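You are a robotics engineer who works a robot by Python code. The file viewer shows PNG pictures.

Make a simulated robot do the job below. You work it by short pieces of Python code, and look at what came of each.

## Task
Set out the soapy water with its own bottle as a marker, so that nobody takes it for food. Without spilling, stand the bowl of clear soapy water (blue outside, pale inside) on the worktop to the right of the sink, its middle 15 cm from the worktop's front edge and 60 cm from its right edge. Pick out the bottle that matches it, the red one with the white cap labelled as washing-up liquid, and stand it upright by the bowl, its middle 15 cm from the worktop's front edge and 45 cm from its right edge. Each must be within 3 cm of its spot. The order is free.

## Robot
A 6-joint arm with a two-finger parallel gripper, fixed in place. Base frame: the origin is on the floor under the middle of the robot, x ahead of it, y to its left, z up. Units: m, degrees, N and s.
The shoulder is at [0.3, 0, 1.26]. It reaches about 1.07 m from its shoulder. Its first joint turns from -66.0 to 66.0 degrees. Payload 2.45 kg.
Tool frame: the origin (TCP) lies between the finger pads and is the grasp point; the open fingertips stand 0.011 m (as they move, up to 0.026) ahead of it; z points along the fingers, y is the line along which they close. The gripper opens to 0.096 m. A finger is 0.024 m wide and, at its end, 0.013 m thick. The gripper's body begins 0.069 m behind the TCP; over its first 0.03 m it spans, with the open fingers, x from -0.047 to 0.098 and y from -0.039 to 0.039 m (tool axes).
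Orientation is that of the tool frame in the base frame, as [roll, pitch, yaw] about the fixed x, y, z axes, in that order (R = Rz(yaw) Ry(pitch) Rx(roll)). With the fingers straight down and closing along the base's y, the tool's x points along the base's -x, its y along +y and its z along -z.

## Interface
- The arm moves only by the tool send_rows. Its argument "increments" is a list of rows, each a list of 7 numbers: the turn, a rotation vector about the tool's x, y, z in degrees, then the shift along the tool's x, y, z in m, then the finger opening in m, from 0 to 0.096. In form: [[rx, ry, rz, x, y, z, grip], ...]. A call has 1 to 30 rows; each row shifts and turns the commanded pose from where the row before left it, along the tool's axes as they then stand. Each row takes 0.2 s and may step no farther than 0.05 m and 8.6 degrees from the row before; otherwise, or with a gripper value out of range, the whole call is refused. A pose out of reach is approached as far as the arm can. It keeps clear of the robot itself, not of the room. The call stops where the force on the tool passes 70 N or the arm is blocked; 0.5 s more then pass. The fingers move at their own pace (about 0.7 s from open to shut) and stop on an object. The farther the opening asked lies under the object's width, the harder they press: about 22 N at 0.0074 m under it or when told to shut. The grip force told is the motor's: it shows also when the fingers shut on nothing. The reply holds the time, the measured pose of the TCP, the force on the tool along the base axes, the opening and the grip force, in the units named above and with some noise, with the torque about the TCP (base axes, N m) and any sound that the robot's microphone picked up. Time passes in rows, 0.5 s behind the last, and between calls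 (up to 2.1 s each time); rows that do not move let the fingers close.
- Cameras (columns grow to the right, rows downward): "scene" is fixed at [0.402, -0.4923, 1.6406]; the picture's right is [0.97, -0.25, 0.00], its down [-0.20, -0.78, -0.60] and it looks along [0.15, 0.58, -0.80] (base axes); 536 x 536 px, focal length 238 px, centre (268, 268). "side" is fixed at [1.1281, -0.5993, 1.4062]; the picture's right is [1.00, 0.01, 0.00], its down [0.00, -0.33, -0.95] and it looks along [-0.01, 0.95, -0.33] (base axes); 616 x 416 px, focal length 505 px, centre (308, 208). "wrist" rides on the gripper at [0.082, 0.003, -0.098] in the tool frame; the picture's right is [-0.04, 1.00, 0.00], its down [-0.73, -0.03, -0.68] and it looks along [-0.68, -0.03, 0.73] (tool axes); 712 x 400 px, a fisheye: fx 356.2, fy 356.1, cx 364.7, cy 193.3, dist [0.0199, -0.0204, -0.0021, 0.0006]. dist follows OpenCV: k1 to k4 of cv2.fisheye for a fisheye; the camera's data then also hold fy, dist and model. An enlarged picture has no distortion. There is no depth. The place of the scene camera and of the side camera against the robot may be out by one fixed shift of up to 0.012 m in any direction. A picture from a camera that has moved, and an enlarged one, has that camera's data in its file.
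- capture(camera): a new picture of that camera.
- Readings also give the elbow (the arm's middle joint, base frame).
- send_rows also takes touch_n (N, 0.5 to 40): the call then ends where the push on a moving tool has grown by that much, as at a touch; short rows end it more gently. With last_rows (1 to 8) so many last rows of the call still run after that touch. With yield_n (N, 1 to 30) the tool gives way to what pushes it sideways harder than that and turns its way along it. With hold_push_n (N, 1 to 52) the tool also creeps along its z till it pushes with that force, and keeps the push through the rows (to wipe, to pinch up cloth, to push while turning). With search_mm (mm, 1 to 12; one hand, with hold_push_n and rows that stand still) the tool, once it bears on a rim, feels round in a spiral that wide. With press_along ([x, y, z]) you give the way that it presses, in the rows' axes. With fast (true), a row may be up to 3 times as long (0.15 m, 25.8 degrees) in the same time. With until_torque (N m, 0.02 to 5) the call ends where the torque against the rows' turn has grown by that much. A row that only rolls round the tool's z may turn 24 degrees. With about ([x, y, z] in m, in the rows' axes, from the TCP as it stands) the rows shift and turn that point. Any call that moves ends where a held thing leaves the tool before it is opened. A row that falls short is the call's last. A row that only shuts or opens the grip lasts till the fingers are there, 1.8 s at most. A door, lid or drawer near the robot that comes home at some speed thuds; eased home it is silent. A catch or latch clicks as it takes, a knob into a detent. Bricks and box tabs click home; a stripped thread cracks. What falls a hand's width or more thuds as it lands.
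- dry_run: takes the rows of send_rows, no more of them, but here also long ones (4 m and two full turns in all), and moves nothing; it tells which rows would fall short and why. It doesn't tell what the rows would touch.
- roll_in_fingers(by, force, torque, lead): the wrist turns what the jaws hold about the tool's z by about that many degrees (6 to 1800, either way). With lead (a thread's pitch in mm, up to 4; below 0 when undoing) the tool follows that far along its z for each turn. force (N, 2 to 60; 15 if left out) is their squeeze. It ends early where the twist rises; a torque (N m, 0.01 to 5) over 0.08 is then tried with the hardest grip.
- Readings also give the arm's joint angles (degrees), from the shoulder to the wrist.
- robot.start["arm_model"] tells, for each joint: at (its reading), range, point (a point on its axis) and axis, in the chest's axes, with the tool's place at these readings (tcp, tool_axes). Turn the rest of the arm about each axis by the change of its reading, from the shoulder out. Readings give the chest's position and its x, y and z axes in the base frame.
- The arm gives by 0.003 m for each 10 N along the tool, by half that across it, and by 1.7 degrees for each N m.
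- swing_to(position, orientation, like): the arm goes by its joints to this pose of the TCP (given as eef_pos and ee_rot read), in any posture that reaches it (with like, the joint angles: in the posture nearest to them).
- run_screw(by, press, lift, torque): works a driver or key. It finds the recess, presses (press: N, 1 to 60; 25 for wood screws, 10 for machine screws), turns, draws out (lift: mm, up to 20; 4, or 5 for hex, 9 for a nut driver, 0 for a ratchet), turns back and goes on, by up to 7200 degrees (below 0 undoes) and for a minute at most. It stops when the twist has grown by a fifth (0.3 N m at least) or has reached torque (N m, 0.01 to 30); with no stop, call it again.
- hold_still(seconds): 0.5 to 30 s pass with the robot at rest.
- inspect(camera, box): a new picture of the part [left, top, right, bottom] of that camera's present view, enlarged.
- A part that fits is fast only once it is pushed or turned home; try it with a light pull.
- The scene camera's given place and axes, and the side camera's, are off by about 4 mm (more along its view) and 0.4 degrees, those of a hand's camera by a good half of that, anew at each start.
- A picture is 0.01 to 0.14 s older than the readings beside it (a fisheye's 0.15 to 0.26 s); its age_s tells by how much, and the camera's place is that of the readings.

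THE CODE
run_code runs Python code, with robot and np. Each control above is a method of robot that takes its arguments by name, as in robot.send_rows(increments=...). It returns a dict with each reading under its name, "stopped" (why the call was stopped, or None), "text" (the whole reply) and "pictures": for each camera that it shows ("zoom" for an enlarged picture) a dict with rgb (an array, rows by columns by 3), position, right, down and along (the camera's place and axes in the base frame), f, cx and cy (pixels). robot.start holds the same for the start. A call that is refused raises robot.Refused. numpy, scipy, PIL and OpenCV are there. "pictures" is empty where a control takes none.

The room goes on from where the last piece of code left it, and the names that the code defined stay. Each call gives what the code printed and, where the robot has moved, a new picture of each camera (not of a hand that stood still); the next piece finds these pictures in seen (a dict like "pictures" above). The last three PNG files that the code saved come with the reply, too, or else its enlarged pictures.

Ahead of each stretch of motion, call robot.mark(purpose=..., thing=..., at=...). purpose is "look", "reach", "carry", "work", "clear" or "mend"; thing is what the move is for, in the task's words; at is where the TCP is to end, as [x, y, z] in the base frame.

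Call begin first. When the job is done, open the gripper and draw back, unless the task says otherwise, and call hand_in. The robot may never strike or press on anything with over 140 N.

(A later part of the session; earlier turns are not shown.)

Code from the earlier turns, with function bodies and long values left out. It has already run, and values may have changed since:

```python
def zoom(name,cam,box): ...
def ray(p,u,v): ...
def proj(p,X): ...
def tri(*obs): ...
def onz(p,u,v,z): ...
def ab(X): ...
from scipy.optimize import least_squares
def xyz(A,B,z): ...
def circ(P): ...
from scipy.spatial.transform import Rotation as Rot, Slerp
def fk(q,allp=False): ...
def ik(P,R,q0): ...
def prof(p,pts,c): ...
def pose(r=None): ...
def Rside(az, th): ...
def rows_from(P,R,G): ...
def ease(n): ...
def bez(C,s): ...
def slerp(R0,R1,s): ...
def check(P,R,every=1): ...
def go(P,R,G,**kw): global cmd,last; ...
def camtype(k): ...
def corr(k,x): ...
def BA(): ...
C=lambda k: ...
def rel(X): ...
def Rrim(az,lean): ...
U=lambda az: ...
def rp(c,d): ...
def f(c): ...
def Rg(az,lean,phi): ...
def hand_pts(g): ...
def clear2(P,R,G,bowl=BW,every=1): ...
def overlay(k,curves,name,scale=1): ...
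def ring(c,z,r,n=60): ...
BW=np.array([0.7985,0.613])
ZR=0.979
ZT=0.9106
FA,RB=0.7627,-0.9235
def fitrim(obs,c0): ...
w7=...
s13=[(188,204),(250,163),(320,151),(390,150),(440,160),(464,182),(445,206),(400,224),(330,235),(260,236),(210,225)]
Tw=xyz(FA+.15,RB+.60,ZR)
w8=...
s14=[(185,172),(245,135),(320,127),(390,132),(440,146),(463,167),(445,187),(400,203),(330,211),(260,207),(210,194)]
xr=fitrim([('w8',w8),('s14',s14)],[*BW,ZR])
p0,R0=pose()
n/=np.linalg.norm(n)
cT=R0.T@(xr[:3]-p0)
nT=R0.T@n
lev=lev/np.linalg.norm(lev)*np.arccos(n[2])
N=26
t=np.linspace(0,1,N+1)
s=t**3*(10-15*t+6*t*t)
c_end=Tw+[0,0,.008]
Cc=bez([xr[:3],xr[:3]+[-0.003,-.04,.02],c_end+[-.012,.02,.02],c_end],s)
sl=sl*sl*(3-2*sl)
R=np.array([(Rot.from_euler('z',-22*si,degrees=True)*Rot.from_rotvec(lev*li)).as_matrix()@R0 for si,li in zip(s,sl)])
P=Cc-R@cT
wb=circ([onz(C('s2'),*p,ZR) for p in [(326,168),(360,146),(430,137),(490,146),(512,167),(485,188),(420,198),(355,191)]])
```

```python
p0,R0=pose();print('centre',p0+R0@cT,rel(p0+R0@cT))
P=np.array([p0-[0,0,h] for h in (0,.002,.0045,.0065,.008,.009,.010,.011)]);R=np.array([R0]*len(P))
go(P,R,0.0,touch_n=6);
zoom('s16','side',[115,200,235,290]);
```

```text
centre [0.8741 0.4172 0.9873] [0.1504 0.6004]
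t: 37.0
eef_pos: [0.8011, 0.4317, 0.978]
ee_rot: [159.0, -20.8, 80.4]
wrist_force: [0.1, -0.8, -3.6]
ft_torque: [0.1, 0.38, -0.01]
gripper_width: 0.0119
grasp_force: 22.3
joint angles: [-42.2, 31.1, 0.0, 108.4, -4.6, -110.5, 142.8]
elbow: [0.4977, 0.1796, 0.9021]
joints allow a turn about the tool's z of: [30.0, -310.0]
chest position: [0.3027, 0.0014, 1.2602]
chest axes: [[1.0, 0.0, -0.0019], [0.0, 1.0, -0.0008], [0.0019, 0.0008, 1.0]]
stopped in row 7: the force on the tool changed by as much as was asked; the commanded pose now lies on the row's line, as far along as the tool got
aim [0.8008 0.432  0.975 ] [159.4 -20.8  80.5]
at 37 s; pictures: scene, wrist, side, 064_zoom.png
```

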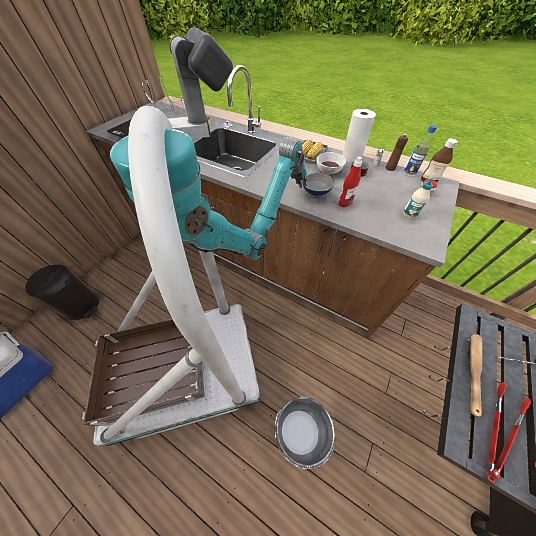

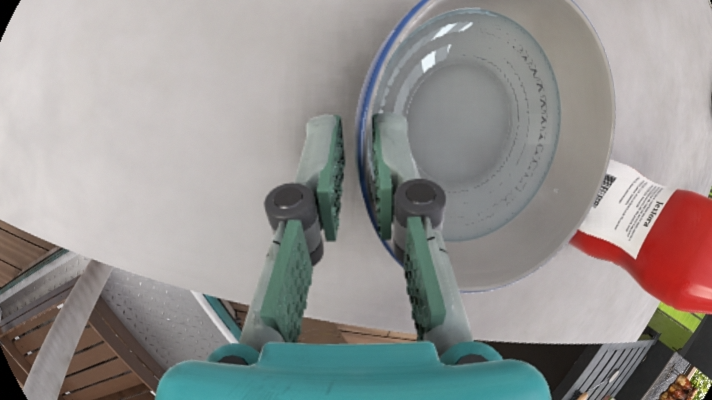

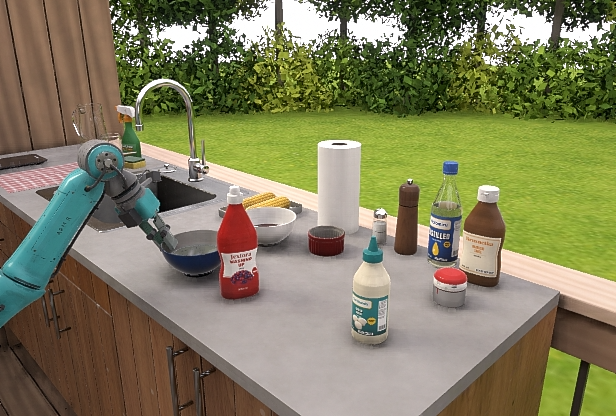

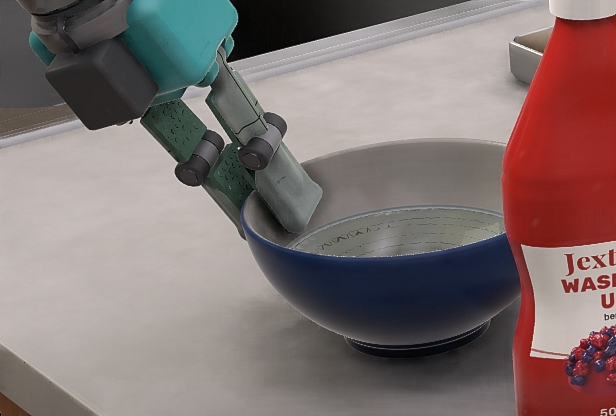

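```python
p0,R0=pose()
p1=p0-[0,0,.0007]
end=p1+[0,0,.095]-.075*U(30)
s=ease(10)
Pq=bez([p1,p1-.03*R0[:,2]+[0,0,.03],end],s)
Rq=np.array([Rot.from_rotvec(-np.radians(22)*si*U(42+90)).as_matrix()@R0 for si in s])
P=np.r_[[p0,p1,p1],Pq];R=np.r_[[R0]*3,Rq];G=np.r_[0,0,.02,np.full(len(Pq),.042)]
clear2(P,R,G,bowl=Tw[:2])
t=robot.dry_run(increments=rows_from(P,R,G))['text'];print(t)
if 'every row is in reach' in t:
    robot.mark(purpose='clear',thing='bowl of soapy water',at=[float(x) for x in end])
    go(P,R,G)
    zoom('s17','side',[140,180,280,310])
    zoom('c11','scene',[292,148,372,228])
    zoom('w10','wrist',[300,0,660,300])
```

```text
0 [0.8011 0.4317 0.978 ] [ -42.1   31.1  108.    -4.7 -110.1  142.9] bowl 0.000 bottle 0.150 top 0.036
1 [0.8011 0.4317 0.9773] [ -42.1   31.1  108.    -4.7 -110.1  142.9] bowl 0.000 bottle 0.150 top 0.035
2 [0.8011 0.4317 0.9773] [ -42.1   31.1  108.    -4.7 -110.1  142.9] bowl 0.000 bottle 0.149 top 0.035
3 [0.8011 0.4317 0.9773] [ -42.1   31.1  108.    -4.7 -110.1  142.9] bowl 0.000 bottle 0.139 top 0.034
4 [0.8004 0.4312 0.9804] [ -42.1   31.   108.6   -4.7 -109.9  142.9] bowl 0.000 bottle 0.139 top 0.037
5 [0.7981 0.4298 0.9888] [ -42.2   30.7  110.2   -4.7 -109.6  143. ] bowl 0.001 bottle 0.141 top 0.045
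6 [0.7939 0.4272 1.0008] [ -42.3   30.1  112.6   -4.7 -109.   143.1] bowl 0.013 bottle 0.143 top 0.056
7 [0.7875 0.4234 1.0147] [ -42.5   29.4  115.7   -4.8 -108.3  143.2] bowl 0.028 bottle 0.148 top 0.070
8 [0.7787 0.4183 1.0291] [ -42.7   28.4  119.2   -5.  -107.6  143.4] bowl 0.044 bottle 0.154 top 0.084
9 [0.7682 0.4123 1.0428] [ -43.1   27.2  122.8   -5.3 -106.8  143.6] bowl 0.057 bottle 0.161 top 0.097
10 [0.757  0.4059 1.0547] [ -43.5   26.   126.2   -5.6 -106.1  143.9] bowl 0.072 bottle 0.167 top 0.108
11 [0.7467 0.4001 1.064 ] [ -43.9   24.9  129.1   -5.9 -105.4  144.1] bowl 0.084 bottle 0.174 top 0.117
12 [0.7391 0.3958 1.0701] [ -44.2   24.1  131.2   -6.2 -105.   144.2] bowl 0.092 bottle 0.179 top 0.123
13 [0.7361 0.3942 1.0723] [ -44.3   23.8  131.9   -6.3 -104.8  144.2] bowl 0.096 bottle 0.181 top 0.126
every row is in reach
t: 41.0
eef_pos: [0.7368, 0.394, 1.0734]
ee_rot: [142.2, -37.2, 88.8]
wrist_force: [0.4, 0.9, 0.1]
ft_torque: [0.02, -0.02, 0.01]
gripper_width: 0.0417
grasp_force: 0.1
joint angles: [-44.4, 24.0, 0.0, 132.3, -6.1, -105.3, 144.2]
elbow: [0.4569, 0.1521, 0.8692]
joints allow a turn about the tool's z of: [20.0, -310.0]
chest position: [0.3025, 0.0012, 1.2602]
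chest axes: [[1.0, 0.0, -0.0017], [0.0, 1.0, -0.0006], [0.0017, 0.0006, 1.0]]
aim [0.7361 0.3942 1.0723] [142.0299 -37.1348  88.7495]
at 41 s; pictures: scene, wrist, side, 068_zoom.png, 069_zoom.png, 070_zoom.png
```

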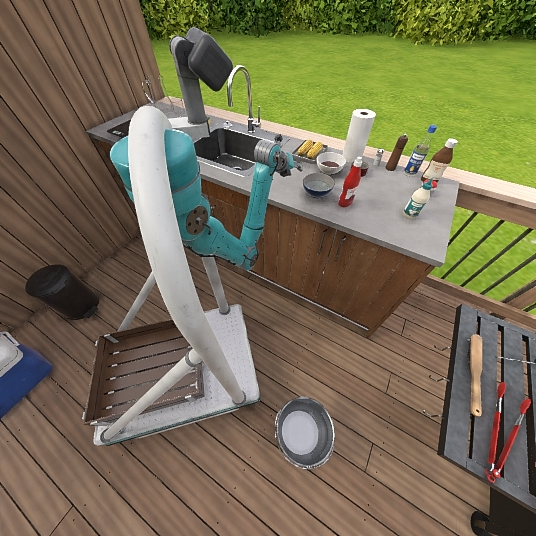

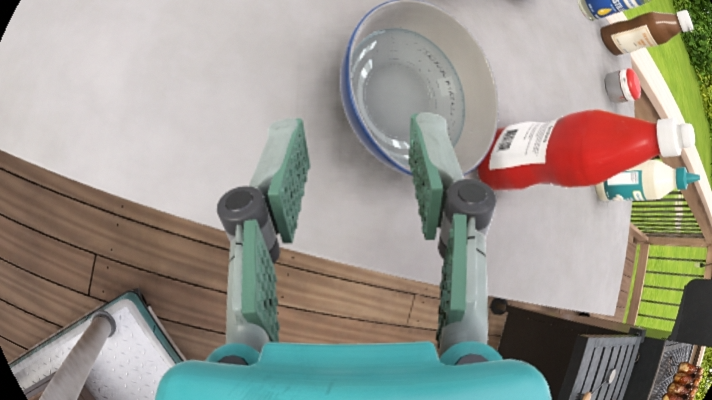

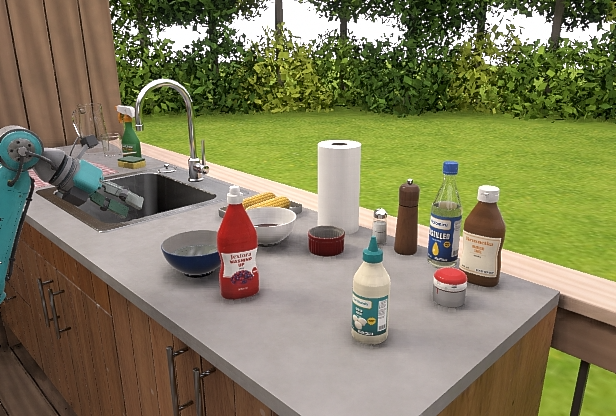

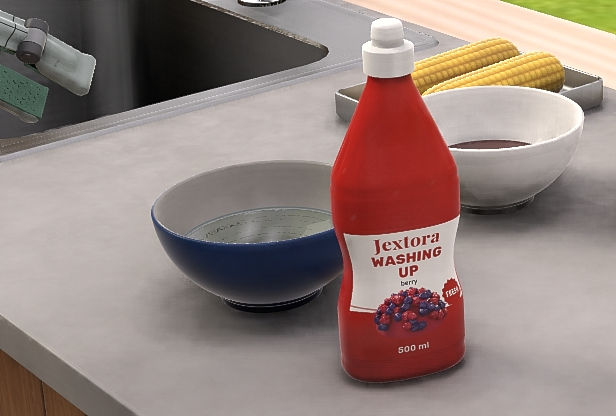

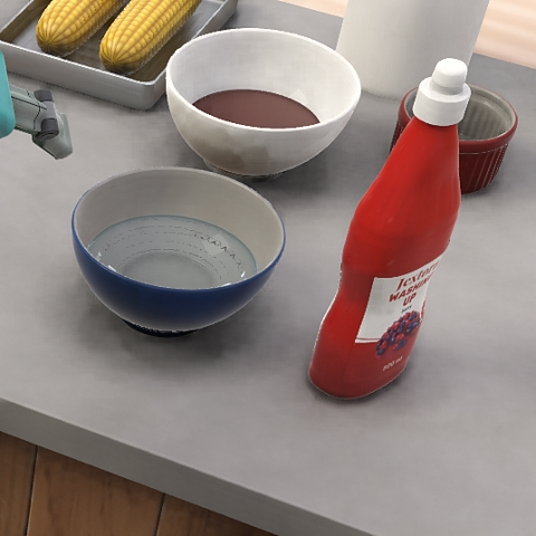

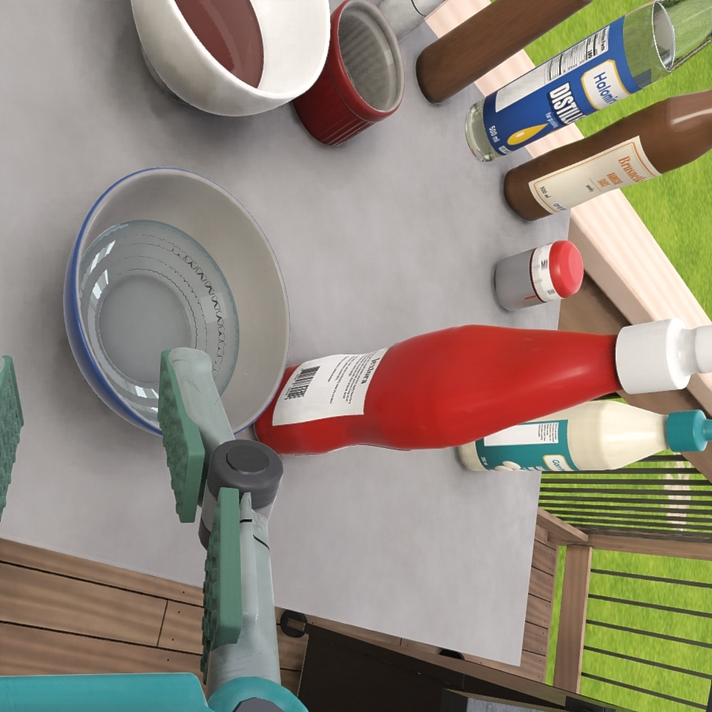

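```python
x=fitrim([('c11',[(71,222),(85,192),(125,171),(175,166),(230,178),(270,203),(286,238),(270,270),(230,288),(180,293),(125,280),(85,254)]),('s17',[(151,213),(170,187),(220,166),(280,160),(325,162),(180,237),(240,245),(320,236)])],Tw)
print('bowl',rel(x[:3]))
X,e=tri((C('c11'),451,67),(C('s17'),387,22));print('bottle',X,e,rel(X))
print('corner by wrist',rel(onz(C('w10'),520,666,ZT)))
print('water',circ([onz(C('c11'),*p,.949) for p in [(88,246),(110,225),(155,215),(205,222),(240,241),(257,270)]]))
```

```text
rim centre [0.8746 0.4152 0.9796] tilt toward x,y [ 0.0959 -0.5267] res 0.0009166975988179883
bowl [0.1494 0.5987]
bottle [0.9804 0.3124 1.1354] [0.00026219415662086026, 0.0002621941566208281] [0.1514 0.4512]
corner by wrist [ 0.0022 -0.004 ]
water (array([0.8738, 0.4153, 0.0616]), np.float64(0.0004941748662386225))
at 41 s; pictures: none, as the robot has not moved
```

Request:
hand_in()

```text
Handed in.
```

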